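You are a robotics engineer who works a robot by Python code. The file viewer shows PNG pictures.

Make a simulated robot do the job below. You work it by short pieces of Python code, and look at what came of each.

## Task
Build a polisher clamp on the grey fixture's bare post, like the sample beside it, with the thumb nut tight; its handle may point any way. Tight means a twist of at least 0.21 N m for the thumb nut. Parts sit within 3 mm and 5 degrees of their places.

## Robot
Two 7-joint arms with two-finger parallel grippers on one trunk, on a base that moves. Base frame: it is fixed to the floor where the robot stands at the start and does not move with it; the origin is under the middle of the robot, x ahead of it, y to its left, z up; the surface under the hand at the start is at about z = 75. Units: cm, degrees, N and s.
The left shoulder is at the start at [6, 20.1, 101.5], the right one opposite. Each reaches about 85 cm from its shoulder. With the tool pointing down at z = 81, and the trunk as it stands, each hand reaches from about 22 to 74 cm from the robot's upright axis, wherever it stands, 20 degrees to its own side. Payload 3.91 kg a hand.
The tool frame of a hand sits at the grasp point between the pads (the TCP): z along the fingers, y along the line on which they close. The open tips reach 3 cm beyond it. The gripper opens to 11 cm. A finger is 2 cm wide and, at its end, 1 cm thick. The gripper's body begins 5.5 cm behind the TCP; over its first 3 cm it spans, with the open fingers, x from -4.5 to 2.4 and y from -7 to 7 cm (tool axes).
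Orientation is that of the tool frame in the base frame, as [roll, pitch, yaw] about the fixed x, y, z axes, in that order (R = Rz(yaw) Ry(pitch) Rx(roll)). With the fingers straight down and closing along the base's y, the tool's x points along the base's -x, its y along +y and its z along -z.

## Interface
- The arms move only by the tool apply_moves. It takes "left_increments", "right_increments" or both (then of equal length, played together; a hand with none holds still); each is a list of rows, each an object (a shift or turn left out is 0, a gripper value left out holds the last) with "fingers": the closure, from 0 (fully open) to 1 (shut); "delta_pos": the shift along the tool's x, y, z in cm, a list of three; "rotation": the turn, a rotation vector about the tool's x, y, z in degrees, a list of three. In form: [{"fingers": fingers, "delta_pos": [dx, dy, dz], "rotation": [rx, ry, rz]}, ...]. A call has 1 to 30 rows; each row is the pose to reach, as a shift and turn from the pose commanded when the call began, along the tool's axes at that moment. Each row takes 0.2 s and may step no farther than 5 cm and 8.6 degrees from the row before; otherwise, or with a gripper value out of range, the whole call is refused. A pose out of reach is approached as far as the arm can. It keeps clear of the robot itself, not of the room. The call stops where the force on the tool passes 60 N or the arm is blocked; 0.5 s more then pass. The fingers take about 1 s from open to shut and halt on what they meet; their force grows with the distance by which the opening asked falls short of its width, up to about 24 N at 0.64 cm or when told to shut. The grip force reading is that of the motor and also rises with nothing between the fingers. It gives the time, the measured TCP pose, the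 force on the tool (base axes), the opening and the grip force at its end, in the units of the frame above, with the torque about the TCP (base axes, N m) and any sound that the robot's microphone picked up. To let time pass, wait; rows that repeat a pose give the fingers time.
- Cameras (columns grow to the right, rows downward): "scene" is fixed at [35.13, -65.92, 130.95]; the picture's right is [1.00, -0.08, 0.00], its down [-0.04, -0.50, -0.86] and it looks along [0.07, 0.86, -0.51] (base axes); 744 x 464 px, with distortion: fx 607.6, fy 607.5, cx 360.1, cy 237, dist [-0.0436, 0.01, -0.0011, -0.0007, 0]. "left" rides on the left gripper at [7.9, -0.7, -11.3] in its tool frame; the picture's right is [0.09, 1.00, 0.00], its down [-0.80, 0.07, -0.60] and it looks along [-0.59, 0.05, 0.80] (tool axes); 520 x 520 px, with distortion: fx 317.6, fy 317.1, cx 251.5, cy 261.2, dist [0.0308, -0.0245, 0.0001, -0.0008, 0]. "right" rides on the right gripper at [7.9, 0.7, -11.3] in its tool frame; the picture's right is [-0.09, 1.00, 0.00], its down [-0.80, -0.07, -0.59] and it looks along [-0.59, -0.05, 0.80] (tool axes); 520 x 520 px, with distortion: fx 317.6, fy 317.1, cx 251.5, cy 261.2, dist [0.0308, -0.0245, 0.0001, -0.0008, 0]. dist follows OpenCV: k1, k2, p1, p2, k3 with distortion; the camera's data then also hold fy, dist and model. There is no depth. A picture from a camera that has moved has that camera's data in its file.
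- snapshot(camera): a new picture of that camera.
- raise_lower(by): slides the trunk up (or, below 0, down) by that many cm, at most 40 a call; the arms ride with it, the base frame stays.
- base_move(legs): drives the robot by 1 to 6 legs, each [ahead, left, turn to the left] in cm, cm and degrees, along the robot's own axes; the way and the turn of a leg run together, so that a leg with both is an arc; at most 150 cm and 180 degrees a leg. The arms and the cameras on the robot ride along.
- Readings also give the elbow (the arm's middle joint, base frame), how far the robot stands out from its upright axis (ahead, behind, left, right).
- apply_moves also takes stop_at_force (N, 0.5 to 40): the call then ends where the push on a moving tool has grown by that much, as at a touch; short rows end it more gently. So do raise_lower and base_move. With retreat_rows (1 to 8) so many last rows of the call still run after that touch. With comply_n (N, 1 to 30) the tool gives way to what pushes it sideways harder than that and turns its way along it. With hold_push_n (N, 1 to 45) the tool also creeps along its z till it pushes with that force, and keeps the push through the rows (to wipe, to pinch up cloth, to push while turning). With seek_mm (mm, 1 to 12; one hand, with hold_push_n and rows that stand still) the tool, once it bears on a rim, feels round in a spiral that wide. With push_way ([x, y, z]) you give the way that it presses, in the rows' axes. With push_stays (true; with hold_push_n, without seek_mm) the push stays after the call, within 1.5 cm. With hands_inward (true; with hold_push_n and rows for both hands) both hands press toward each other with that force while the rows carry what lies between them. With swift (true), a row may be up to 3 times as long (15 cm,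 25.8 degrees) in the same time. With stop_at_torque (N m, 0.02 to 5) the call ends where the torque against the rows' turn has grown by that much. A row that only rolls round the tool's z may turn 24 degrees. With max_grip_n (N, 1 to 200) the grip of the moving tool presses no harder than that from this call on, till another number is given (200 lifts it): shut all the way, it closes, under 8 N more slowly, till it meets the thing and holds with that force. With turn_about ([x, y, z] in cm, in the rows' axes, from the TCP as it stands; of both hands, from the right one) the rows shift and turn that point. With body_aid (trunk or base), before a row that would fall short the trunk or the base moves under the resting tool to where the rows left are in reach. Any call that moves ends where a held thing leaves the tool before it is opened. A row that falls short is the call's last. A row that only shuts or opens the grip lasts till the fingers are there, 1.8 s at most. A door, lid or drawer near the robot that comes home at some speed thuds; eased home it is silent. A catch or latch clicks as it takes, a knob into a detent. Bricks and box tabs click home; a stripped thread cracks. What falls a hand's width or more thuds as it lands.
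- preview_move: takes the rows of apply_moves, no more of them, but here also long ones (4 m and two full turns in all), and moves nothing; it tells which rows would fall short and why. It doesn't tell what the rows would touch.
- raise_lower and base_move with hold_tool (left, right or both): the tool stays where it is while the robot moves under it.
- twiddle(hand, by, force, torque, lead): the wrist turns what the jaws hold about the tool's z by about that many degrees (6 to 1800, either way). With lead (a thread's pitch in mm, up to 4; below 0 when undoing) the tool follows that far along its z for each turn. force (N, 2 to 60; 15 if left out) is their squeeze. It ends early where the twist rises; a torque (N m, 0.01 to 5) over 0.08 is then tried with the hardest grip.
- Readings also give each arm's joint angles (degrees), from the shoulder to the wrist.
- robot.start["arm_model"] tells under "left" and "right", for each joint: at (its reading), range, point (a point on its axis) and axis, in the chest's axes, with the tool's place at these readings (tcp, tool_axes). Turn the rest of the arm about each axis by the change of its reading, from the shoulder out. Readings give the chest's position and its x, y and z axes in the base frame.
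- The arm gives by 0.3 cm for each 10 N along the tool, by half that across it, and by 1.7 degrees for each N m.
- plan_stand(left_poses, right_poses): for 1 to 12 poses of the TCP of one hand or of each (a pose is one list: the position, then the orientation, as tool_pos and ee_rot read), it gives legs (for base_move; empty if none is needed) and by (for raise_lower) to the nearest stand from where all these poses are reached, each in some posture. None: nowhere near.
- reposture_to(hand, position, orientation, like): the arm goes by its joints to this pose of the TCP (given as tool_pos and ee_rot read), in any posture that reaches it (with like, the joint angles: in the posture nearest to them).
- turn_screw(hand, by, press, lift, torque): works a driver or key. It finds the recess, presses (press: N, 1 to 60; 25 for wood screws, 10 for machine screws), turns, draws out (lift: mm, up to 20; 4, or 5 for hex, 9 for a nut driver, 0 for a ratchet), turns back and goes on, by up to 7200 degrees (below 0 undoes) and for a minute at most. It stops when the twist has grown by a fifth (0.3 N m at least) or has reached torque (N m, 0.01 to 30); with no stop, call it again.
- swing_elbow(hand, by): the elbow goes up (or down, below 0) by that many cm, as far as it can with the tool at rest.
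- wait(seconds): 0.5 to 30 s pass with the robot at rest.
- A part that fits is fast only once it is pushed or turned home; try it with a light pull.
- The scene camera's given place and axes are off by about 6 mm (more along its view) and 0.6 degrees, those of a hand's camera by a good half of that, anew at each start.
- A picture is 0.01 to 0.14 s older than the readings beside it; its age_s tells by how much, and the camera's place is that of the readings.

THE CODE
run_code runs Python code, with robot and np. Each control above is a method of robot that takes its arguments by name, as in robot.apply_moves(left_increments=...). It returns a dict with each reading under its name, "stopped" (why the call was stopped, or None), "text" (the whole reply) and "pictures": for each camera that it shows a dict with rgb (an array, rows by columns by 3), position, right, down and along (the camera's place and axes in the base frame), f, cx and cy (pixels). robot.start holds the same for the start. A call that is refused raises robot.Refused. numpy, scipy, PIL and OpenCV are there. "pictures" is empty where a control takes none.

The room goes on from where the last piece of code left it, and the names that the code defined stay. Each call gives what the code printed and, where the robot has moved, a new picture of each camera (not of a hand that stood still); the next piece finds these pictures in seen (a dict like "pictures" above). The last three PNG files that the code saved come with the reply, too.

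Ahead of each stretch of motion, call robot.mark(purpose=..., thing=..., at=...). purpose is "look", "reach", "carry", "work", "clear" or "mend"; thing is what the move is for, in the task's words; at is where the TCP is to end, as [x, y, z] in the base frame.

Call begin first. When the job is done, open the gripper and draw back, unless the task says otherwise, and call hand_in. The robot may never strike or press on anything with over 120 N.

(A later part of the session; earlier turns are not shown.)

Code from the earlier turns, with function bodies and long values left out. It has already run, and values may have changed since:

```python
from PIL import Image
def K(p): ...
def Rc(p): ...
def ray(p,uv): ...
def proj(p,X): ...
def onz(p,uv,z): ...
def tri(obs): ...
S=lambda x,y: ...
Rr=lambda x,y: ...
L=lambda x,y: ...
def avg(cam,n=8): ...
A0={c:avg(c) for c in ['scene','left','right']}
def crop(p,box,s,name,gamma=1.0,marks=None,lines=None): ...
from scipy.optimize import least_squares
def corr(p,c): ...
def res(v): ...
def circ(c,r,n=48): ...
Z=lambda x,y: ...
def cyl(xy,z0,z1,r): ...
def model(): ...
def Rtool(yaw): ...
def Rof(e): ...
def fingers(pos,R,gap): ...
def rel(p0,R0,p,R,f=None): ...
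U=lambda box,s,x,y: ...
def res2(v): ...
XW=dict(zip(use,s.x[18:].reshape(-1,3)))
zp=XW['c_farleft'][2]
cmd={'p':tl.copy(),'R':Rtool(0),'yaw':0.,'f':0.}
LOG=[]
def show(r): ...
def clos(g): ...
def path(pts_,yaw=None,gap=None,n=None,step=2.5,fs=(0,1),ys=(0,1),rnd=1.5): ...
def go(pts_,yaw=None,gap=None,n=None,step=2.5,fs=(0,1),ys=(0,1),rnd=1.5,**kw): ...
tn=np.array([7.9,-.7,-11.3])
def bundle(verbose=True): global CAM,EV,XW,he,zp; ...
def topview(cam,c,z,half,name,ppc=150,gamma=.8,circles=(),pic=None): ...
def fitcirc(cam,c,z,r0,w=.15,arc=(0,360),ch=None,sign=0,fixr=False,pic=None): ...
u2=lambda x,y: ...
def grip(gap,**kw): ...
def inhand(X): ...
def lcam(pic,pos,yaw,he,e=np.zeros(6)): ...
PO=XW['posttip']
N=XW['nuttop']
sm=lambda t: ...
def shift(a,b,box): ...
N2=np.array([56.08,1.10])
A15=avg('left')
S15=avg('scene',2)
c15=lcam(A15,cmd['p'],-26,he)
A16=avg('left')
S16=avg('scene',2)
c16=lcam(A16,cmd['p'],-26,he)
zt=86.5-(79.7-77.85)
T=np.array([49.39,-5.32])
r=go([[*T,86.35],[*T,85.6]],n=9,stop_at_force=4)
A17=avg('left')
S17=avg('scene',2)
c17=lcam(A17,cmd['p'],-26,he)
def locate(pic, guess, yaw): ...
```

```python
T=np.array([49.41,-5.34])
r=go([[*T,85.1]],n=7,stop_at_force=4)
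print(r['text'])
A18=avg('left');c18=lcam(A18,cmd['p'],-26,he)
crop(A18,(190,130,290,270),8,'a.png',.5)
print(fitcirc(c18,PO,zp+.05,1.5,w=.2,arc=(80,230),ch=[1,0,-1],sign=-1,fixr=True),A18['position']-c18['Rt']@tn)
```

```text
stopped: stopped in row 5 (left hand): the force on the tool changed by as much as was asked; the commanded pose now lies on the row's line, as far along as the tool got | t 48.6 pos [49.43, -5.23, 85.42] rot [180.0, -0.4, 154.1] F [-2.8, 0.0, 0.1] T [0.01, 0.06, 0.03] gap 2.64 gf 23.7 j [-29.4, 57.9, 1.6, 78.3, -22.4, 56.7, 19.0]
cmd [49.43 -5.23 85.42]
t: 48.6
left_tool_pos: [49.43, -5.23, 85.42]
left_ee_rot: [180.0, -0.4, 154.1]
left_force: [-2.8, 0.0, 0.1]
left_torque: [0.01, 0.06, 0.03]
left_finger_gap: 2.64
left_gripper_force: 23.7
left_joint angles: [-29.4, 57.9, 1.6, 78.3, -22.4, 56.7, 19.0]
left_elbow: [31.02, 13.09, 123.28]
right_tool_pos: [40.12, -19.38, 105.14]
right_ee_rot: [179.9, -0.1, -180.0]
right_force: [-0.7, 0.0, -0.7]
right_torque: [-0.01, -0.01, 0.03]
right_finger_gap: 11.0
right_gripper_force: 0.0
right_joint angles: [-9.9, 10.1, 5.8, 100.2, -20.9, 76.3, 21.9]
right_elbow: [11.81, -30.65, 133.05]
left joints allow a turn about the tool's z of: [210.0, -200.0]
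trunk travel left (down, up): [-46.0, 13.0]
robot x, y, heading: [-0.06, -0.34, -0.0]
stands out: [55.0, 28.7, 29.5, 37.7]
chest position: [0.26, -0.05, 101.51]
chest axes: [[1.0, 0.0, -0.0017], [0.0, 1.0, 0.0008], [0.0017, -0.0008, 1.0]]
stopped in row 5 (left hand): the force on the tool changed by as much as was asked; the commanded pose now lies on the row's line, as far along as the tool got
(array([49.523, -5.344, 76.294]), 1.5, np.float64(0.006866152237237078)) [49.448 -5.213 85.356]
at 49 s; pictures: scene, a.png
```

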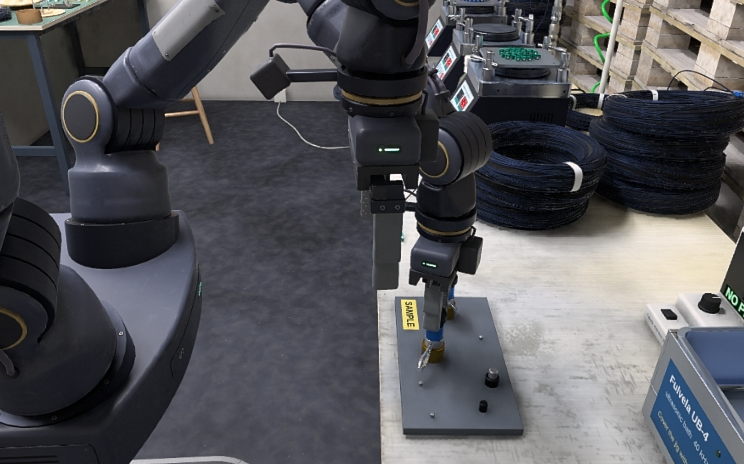

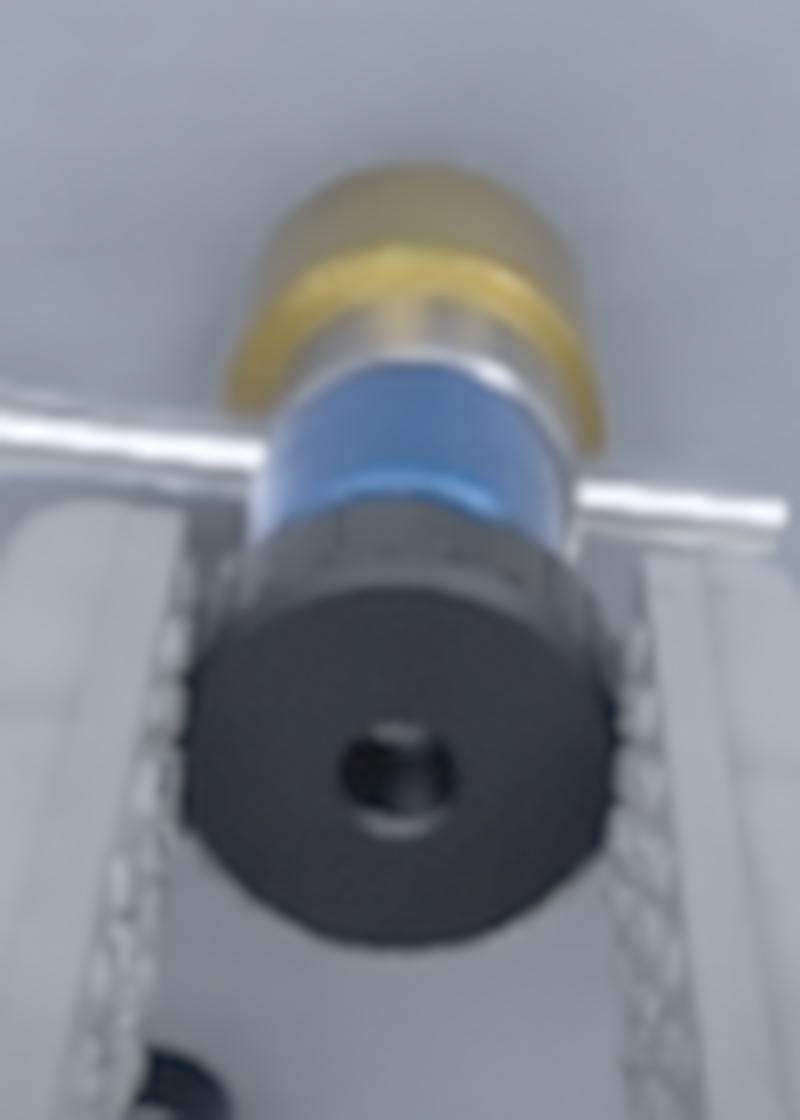

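```python
robot.mark(purpose='work',thing='thumb nut',at=[49.4,-5.33,85.1])
r=robot.twiddle(hand='left',by=720,force=15,torque=0.3,lead=1.0)
print(r['text']);LOG.append(r)
A19=avg('left');S19=avg('scene',2)
crop(A19,(170,120,310,290),6,'a.png',.5)
crop(S19,(405,260,485,380),9,'b.png',.7)
```

```text
t: 74.8
left_tool_pos: [49.48, -5.34, 85.27]
left_ee_rot: [180.0, 0.0, -26.2]
left_force: [-0.8, 0.0, 0.5]
left_mean force: [0.13, -0.85, -0.26]
left_torque: [-0.01, -0.02, 0.0]
left_finger_gap: 4.2
left_gripper_force: 0.1
left_joint angles: [-12.8, 61.8, 29.5, 78.7, -48.6, 65.4, -146.1]
left_elbow: [34.79, 19.21, 118.74]
right_tool_pos: [40.14, -19.35, 105.14]
right_ee_rot: [179.9, -0.1, -180.0]
right_force: [0.1, 0.3, -1.1]
right_mean force: [0.21, -0.07, -0.03]
right_torque: [0.03, -0.01, -0.01]
right_finger_gap: 11.0
right_gripper_force: 0.1
right_joint angles: [-9.9, 10.1, 5.9, 100.2, -20.9, 76.3, 21.9]
right_elbow: [11.96, -30.72, 133.36]
trunk travel left (down, up): [-46.0, 13.0]
robot x, y, heading: [-0.06, -0.34, -0.0]
stands out: [59.3, 28.7, 28.7, 37.7]
chest position: [0.29, -0.03, 101.47]
chest axes: [[1.0, 0.0001, -0.002], [-0.0001, 1.0, 0.0006], [0.002, -0.0006, 1.0]]
fingers rolled: 720.0
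strokes: 5
at 75 s; pictures: scene, left, a.png, b.png
```

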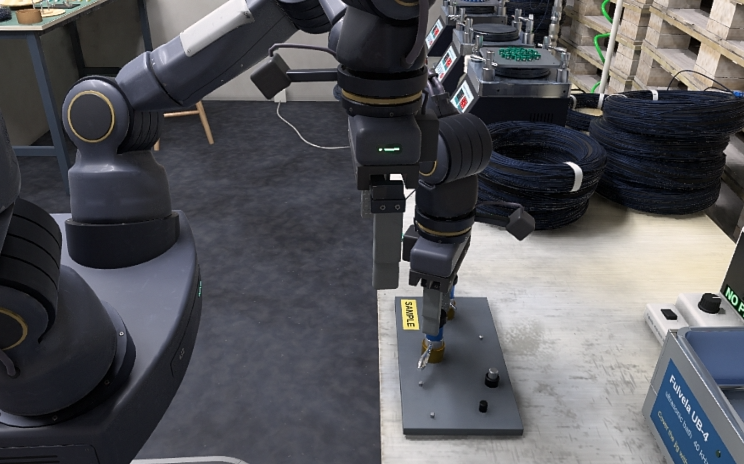

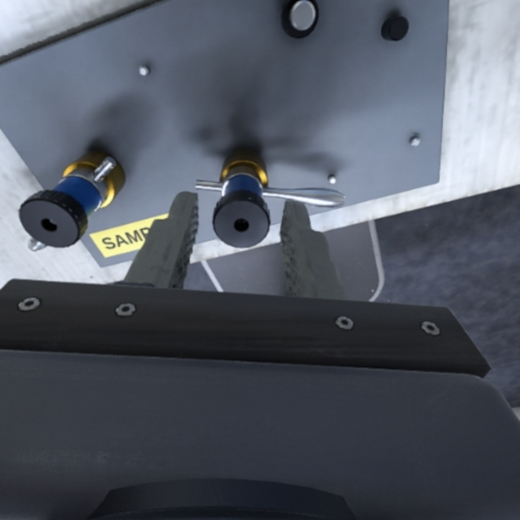

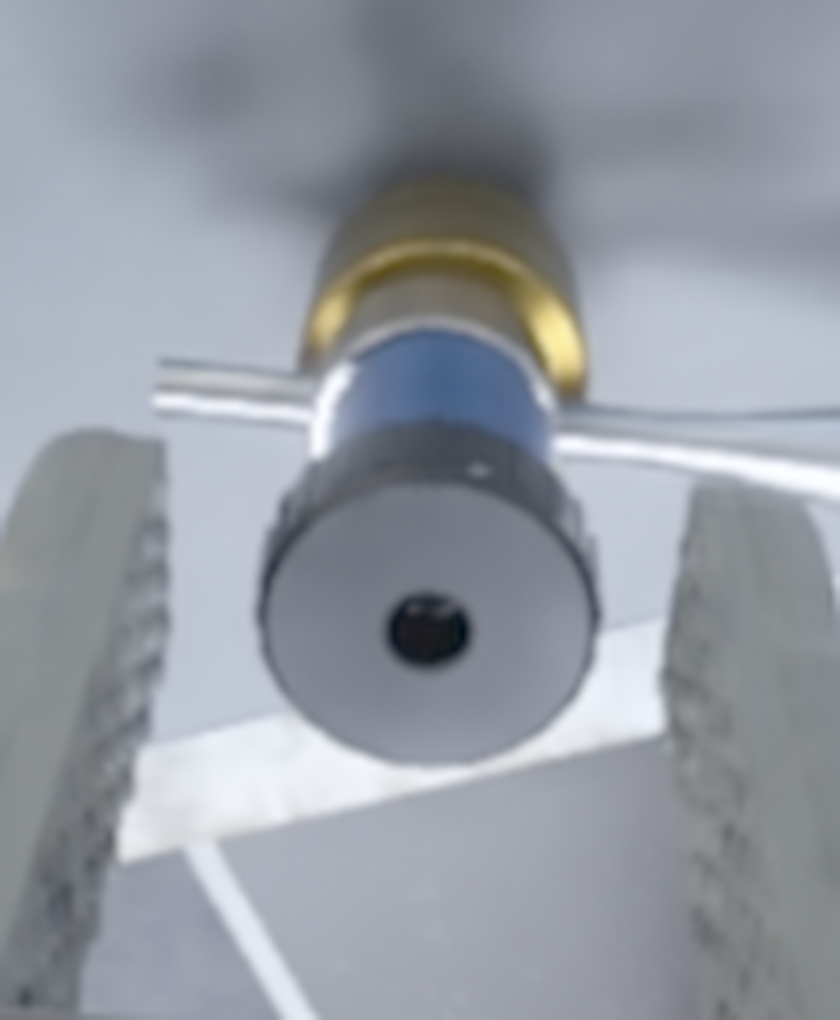

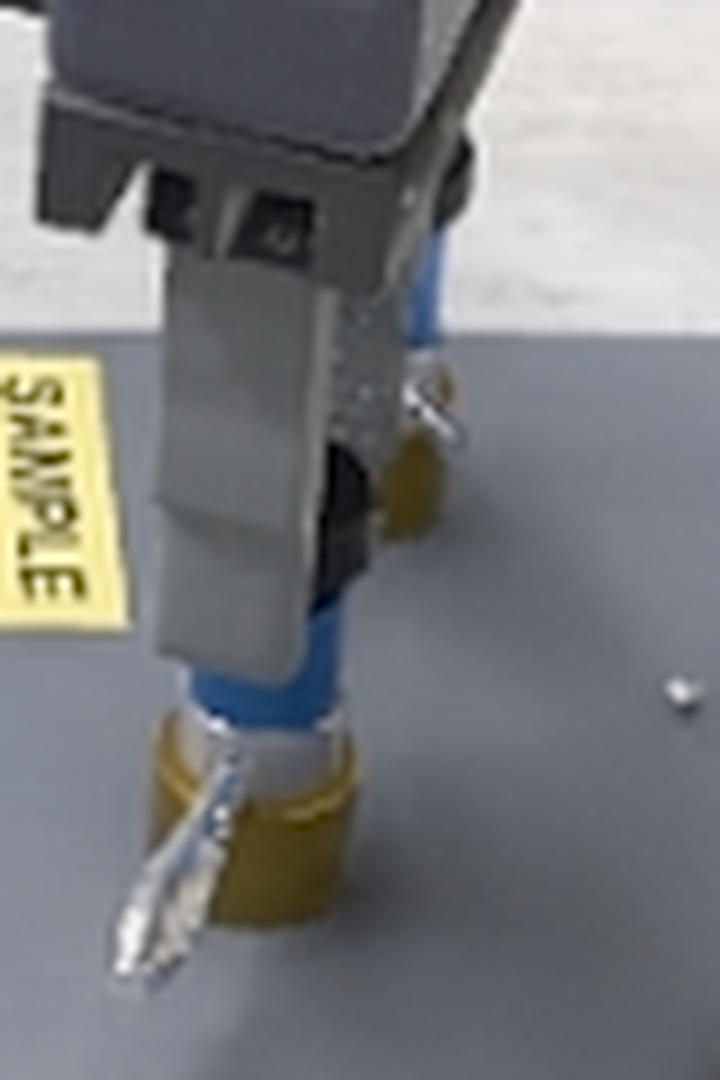

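```python
c19=lcam(A19,np.array([49.41,-5.34,85.22]),-206,he)
crop(A19,(0,40,460,280),3,'a.png',.6,marks=proj(c19,[XW[k] for k in('pin1','pin2','pin3','c_nearleft','c_farleft','samplenut')]+[[*PO[:2],83.18]]))
for z in (83.15,83.25,83.35,83.45):
    print(z,fitcirc(c19,PO,z,1.28,w=.12,ch=[1,1,1],sign=-1),fitcirc(c19,PO,z,.33,w=.15,ch=[1,1,1]))
print(fitcirc(c19,PO,78.4,1.5,w=.15,arc=(-100,50),ch=[1,.5,-1],sign=-1,fixr=True))
```

```text
83.15 (array([49.338, -5.372, 83.15 ]), np.float64(1.2719420304078288), np.float64(0.012624547644548123)) (array([49.291, -5.34 , 83.15 ]), np.float64(0.3651247669240498), np.float64(0.0053483080939820404))
83.25 (array([49.39 , -5.396, 83.25 ]), np.float64(1.262496854732332), np.float64(0.012598838093169196)) (array([49.343, -5.365, 83.25 ]), np.float64(0.36253213778944204), np.float64(0.004949670441396714))
83.35 (array([49.442, -5.42 , 83.35 ]), np.float64(1.253011442689717), np.float64(0.012376384722537659)) (array([49.396, -5.389, 83.35 ]), np.float64(0.35978805630539024), np.float64(0.005063647042304997))
83.45 (array([49.494, -5.444, 83.45 ]), np.float64(1.243837807494378), np.float64(0.012379385847531621)) (array([49.447, -5.413, 83.45 ]), np.float64(0.3568624250713814), np.float64(0.004846694505920152))
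(array([49.394, -5.377, 78.4  ]), 1.5, np.float64(0.017648419935546222))
at 75 s; pictures: a.png
```

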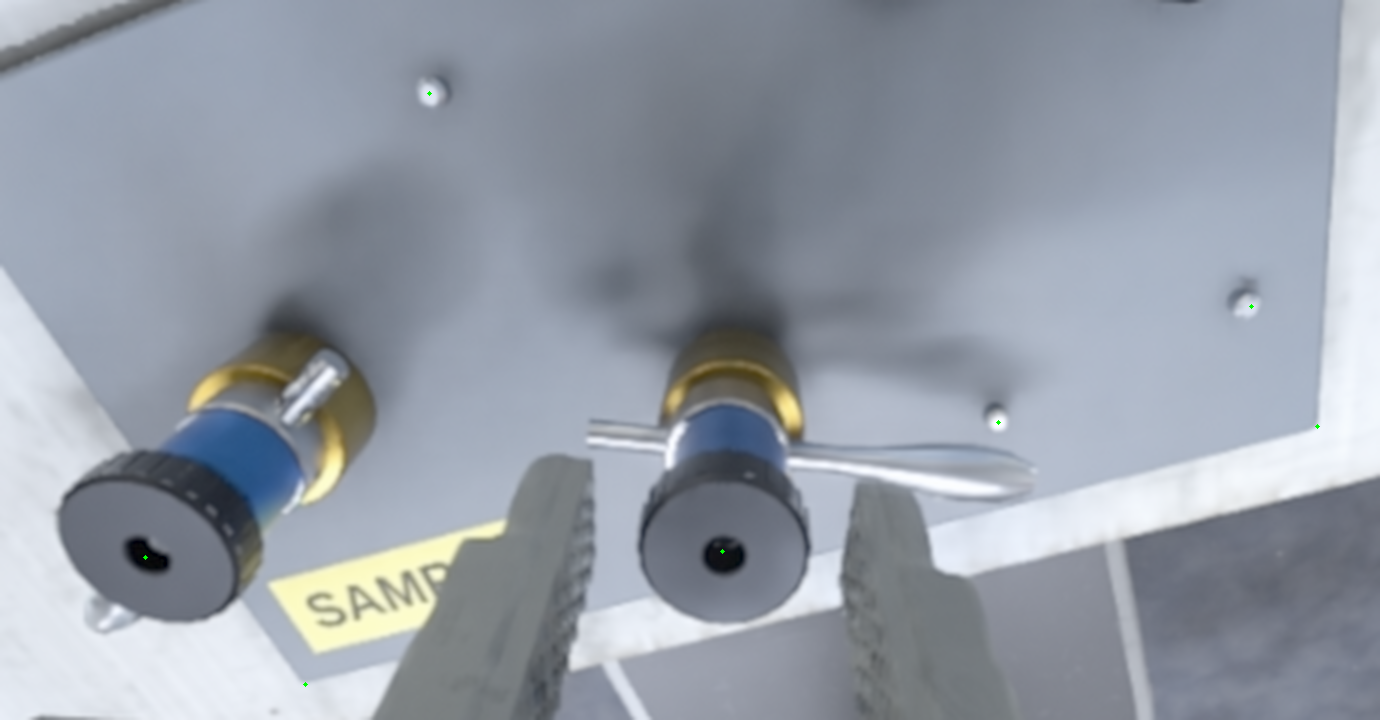

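```python
robot.mark(purpose='work',thing='thumb nut',at=[49.4,-5.33,85.05])
r=robot.twiddle(hand='left',by=1260,force=15,torque=0.3,lead=1.0)
print(r['text']);LOG.append(r)
A20=avg('left');S20=avg('scene',2)
crop(A20,(170,120,310,290),6,'a.png',.5)
crop(S20,(405,260,485,380),9,'b.png',.7)
```

```text
t: 116.7
left_tool_pos: [49.43, -5.17, 85.32]
left_ee_rot: [179.7, -0.5, 125.1]
left_force: [-1.1, -0.6, 0.4]
left_mean force: [-0.29, 0.75, -0.44]
left_torque: [0.04, -0.01, -0.02]
left_finger_gap: 4.17
left_gripper_force: 0.0
left_joint angles: [-31.5, 58.0, -1.4, 78.4, -20.0, 55.9, -11.2]
left_elbow: [30.12, 12.14, 123.63]
right_tool_pos: [40.13, -19.38, 105.14]
right_ee_rot: [179.9, -0.1, -180.0]
right_force: [0.5, -0.1, -0.4]
right_mean force: [0.08, -0.07, 0.03]
right_torque: [0.0, 0.03, -0.01]
right_finger_gap: 11.0
right_gripper_force: 0.1
right_joint angles: [-9.9, 10.1, 5.9, 100.2, -20.9, 76.3, 21.9]
right_elbow: [11.96, -30.72, 133.36]
trunk travel left (down, up): [-45.9, 13.1]
robot x, y, heading: [-0.06, -0.34, -0.0]
stands out: [55.3, 28.7, 29.6, 37.7]
chest position: [0.28, -0.05, 101.47]
chest axes: [[1.0, 0.0, -0.0019], [0.0, 1.0, 0.0008], [0.0019, -0.0008, 1.0]]
fingers rolled: 744.0
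strokes: 7
stopped: the twist at the wrist rose to the torque asked for
at 117 s; pictures: scene, left, a.png, b.png
```

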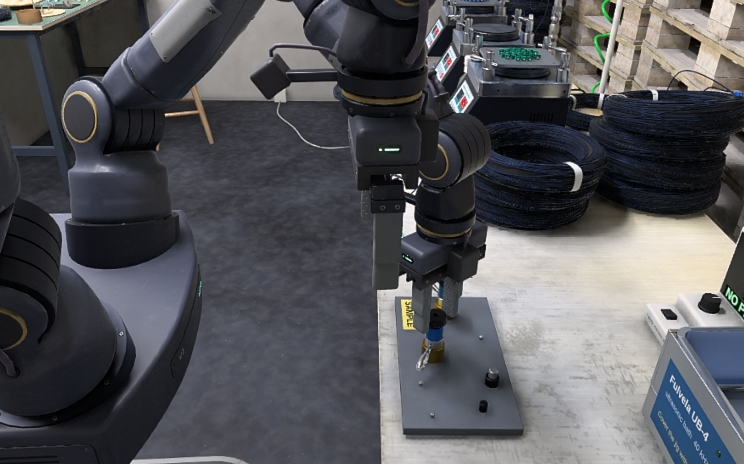

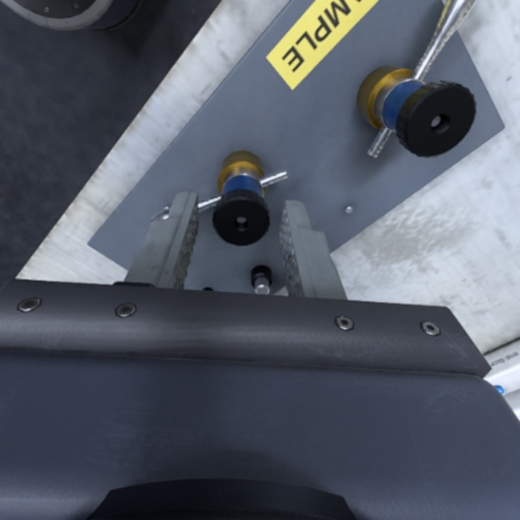

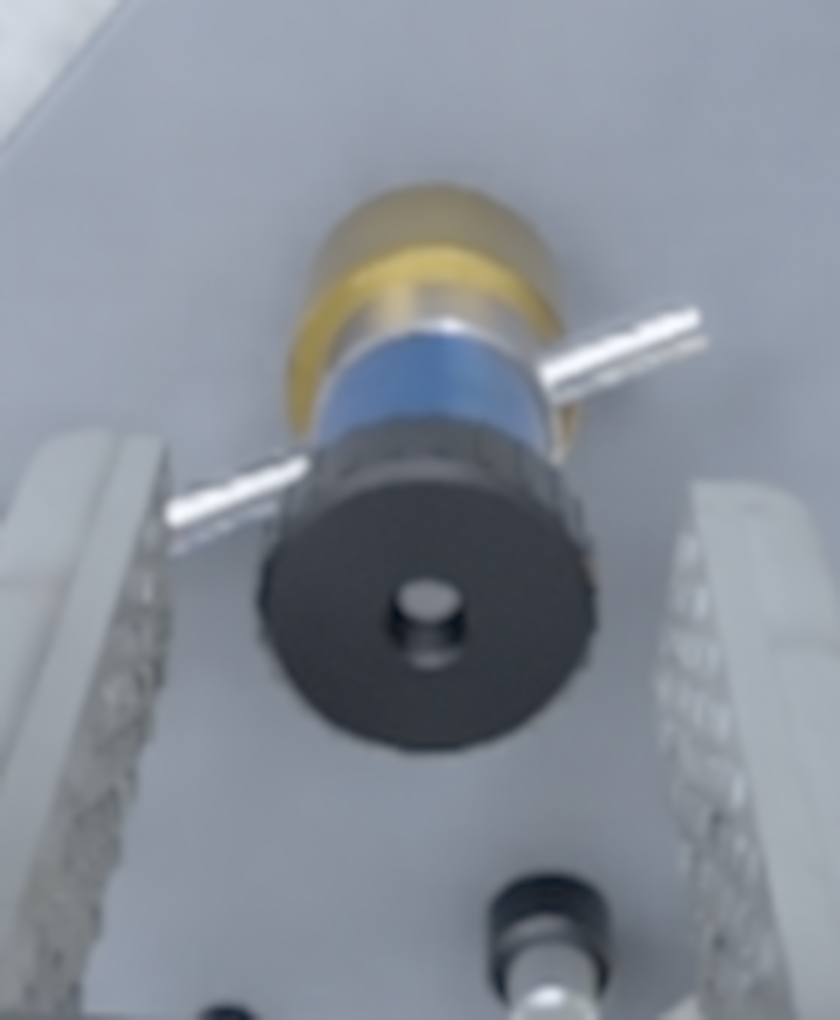

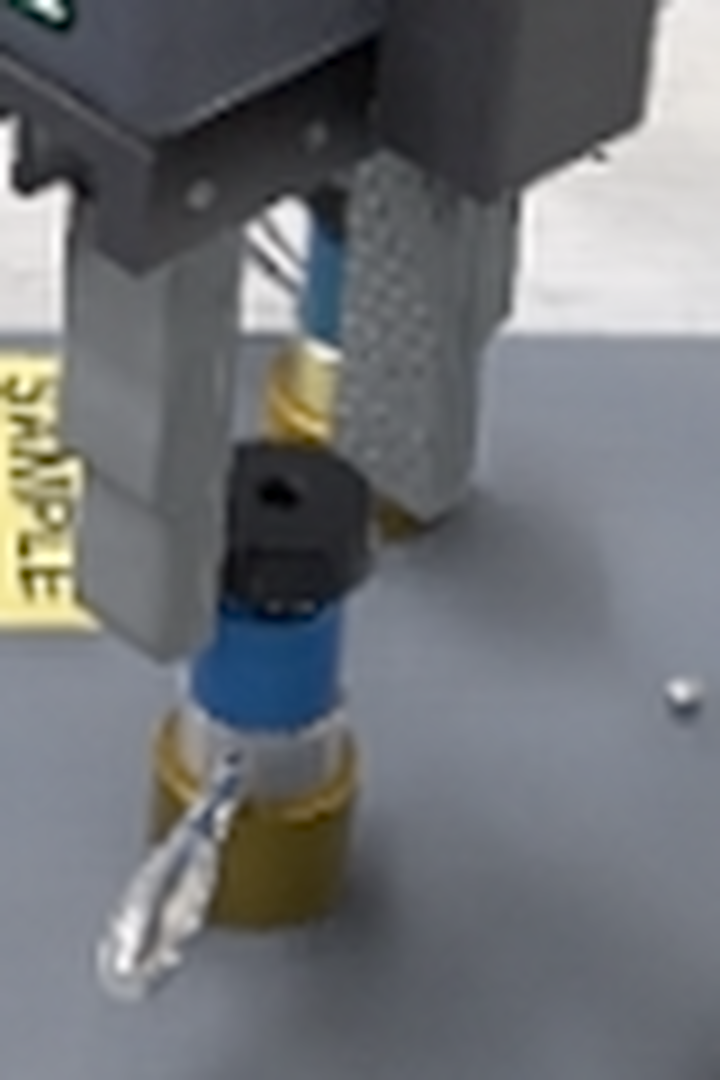

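```python
def height_on_axis(cam,uv,xy):
    s=least_squares(lambda z:proj(cam,[*xy,z[0]])[0]-uv,[83.]);return s.x,s.fun
print('mine',height_on_axis(CAM['S'],U((405,260),9,280,493),PO[:2]),'sample',XW['samplenut'])
c20=lcam(A20,np.array([49.41,-5.32,85.25]),-55,he)
SA=XW['samplenut']
for xy in (PO,SA):
    print(xy,fitcirc(c20,xy,83.17,1.28,w=.12,arc=(-150,30),ch=[1,1,1]),fitcirc(c20,xy,zp+.05,1.5,w=.2,arc=(60,190) if xy is PO else (130,250),ch=[1,0,-1],sign=-1,fixr=True))
def stack(xy): return cyl(xy[:2],zp,zp+2.2,1.5)+[circ([*xy[:2],zp+3.4],1.2),circ([*xy[:2],83.17],1.28),circ([*xy[:2],83.17],.36)]
crop(A20,(195,55,485,255),4.5,'a.png',.5,lines=[proj(c20,l) for l in stack(PO)+stack(SA)])
```

```text
mine (array([83.181]), array([-0.208, -0.017])) sample [52.649  3.387 83.177]
[49.399 -5.359 82.66 ] (array([49.4  , -5.245, 83.17 ]), np.float64(1.357127568079048), np.float64(0.013578959440845084)) (array([49.48 , -5.377, 76.294]), 1.5, np.float64(0.006625343046671062))
[52.649  3.387 83.177] (array([52.681,  3.375, 83.17 ]), np.float64(1.3498391536780958), np.float64(0.01339229113778928)) (array([52.789,  3.438, 76.294]), 1.5, np.float64(0.0013964497247204166))
at 117 s; pictures: a.png
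```

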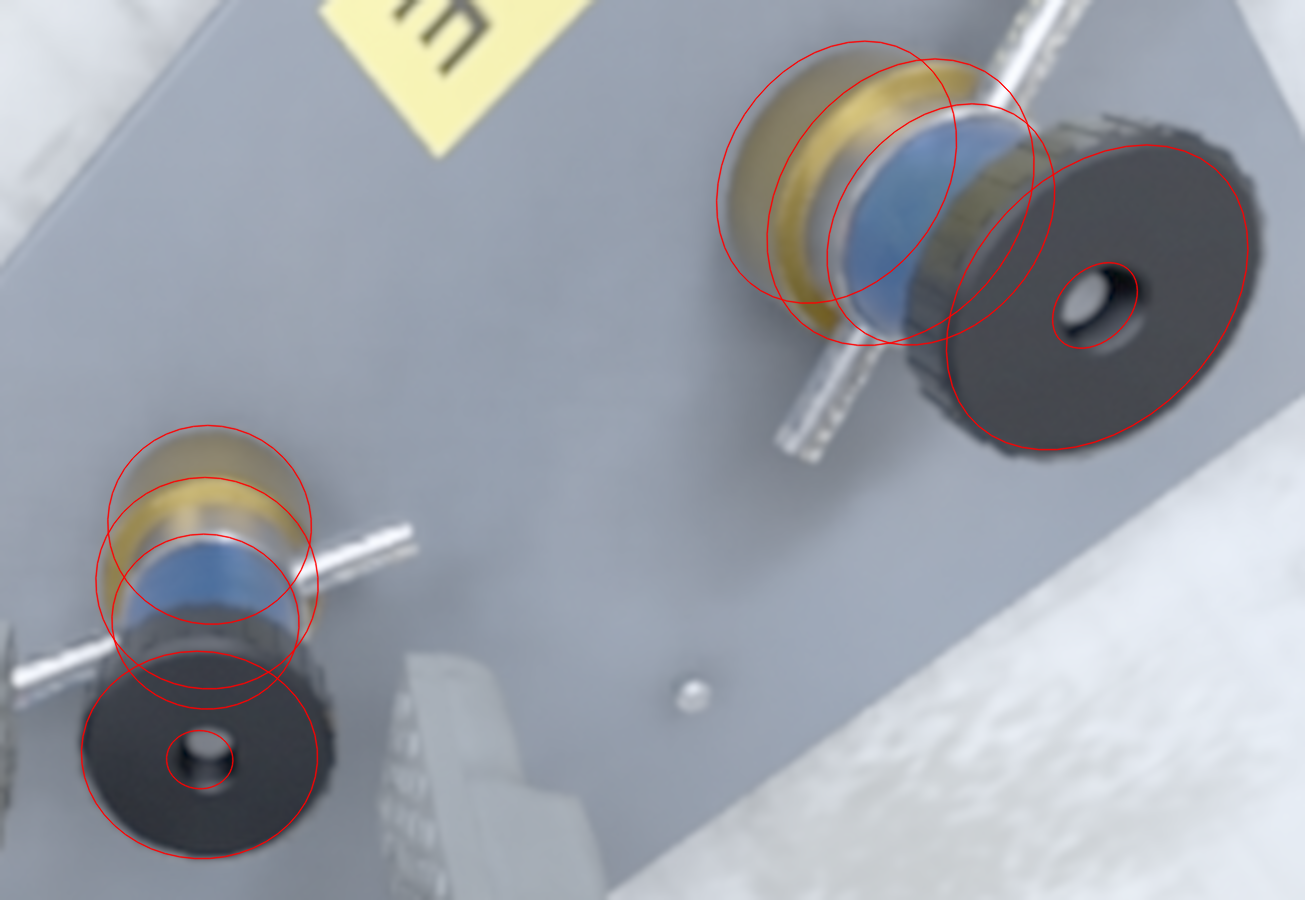

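```python
cmd.update(p=np.array([49.41,-5.32,85.25]),yaw=-55.,R=Rtool(-55),f=clos(4.17))
robot.mark(purpose='clear',thing='thumb nut',at=[47,4,99])
r=go([[49.41,-5.32,92],[47,4,99]],yaw=-30,gap=11,fs=(.25,.9),ys=(.3,1),step=3,rnd=3)
S21=avg('scene',2);A21=avg('left')
print(height_on_axis(CAM['S'],U((405,260),9,280,493),PO[:2]),shift(A0['scene'],S21,(395,420,535,445)),shift(A0['scene'],S21,(420,266,462,296)))
crop(S21,(395,260,495,385),9,'a.png',.7)
d=np.abs(S21['rgb']/S21['rgb'].mean()-A0['scene']['rgb']/A0['scene']['rgb'].mean()).max(2)*300
Image.fromarray(np.clip(d,0,255).astype(np.uint8)).save('b.png')
```

```text
stopped: None | t 119.2 pos [46.92, 3.94, 99.09] rot [179.7, 0.0, 150.2] F [-0.8, -0.3, 1.5] T [-0.02, 0.01, 0.03] gap 10.97 gf 0.0 j [-32.4, 35.1, -6.7, 86.4, -15.4, 68.6, 3.7]
cmd [47.  4. 99.]
(array([83.181]), array([-0.208, -0.017])) [ 0.   -0.09] [-0.02  0.  ]
at 119 s; pictures: scene, left, a.png, b.png
```

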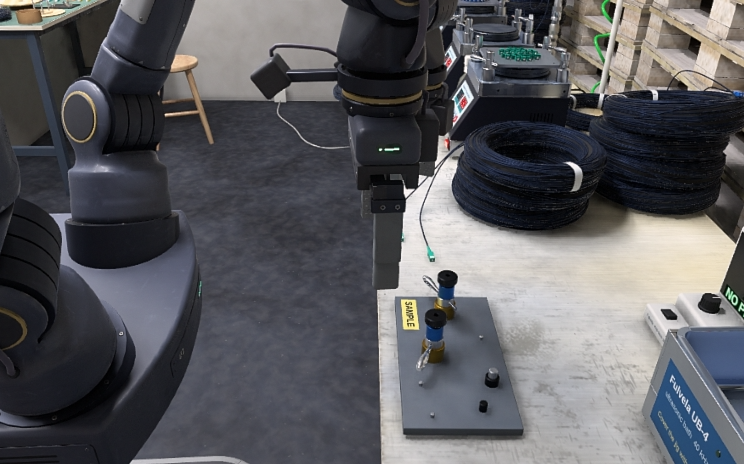

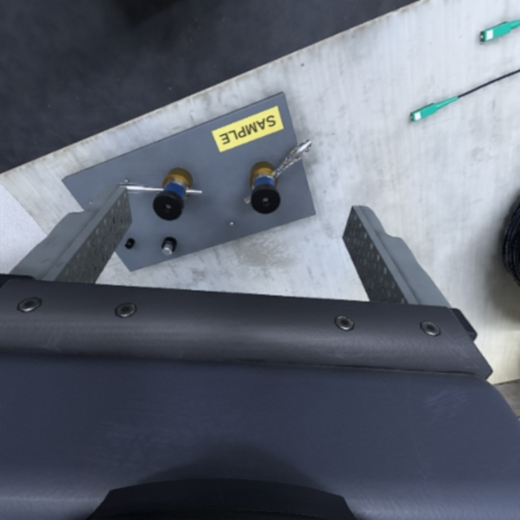

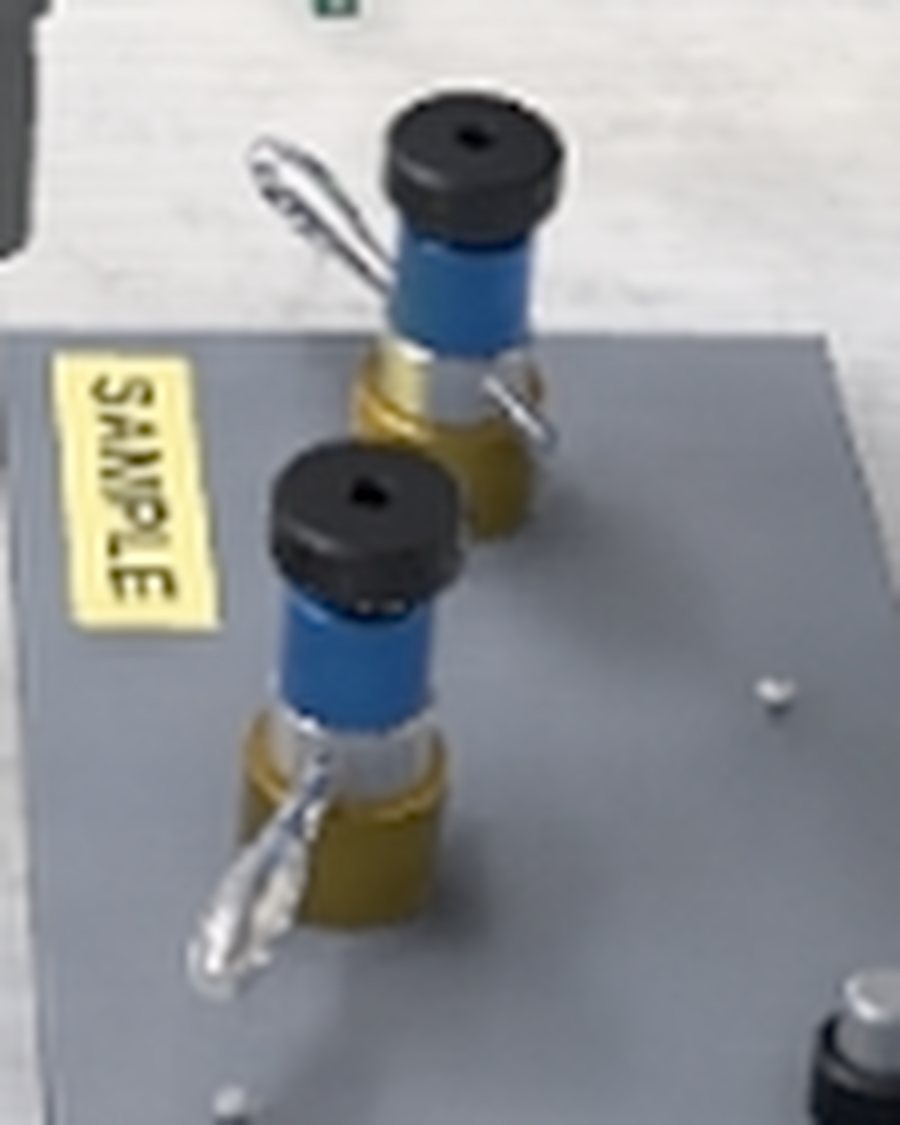

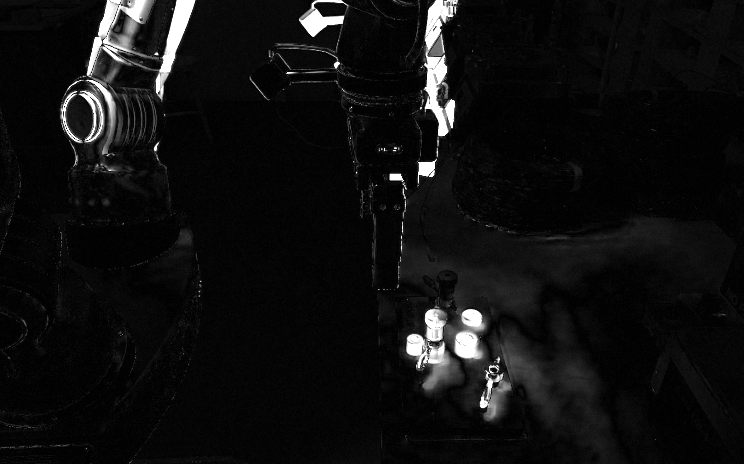

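Request:
hand_in()

```text
Handed in.
```

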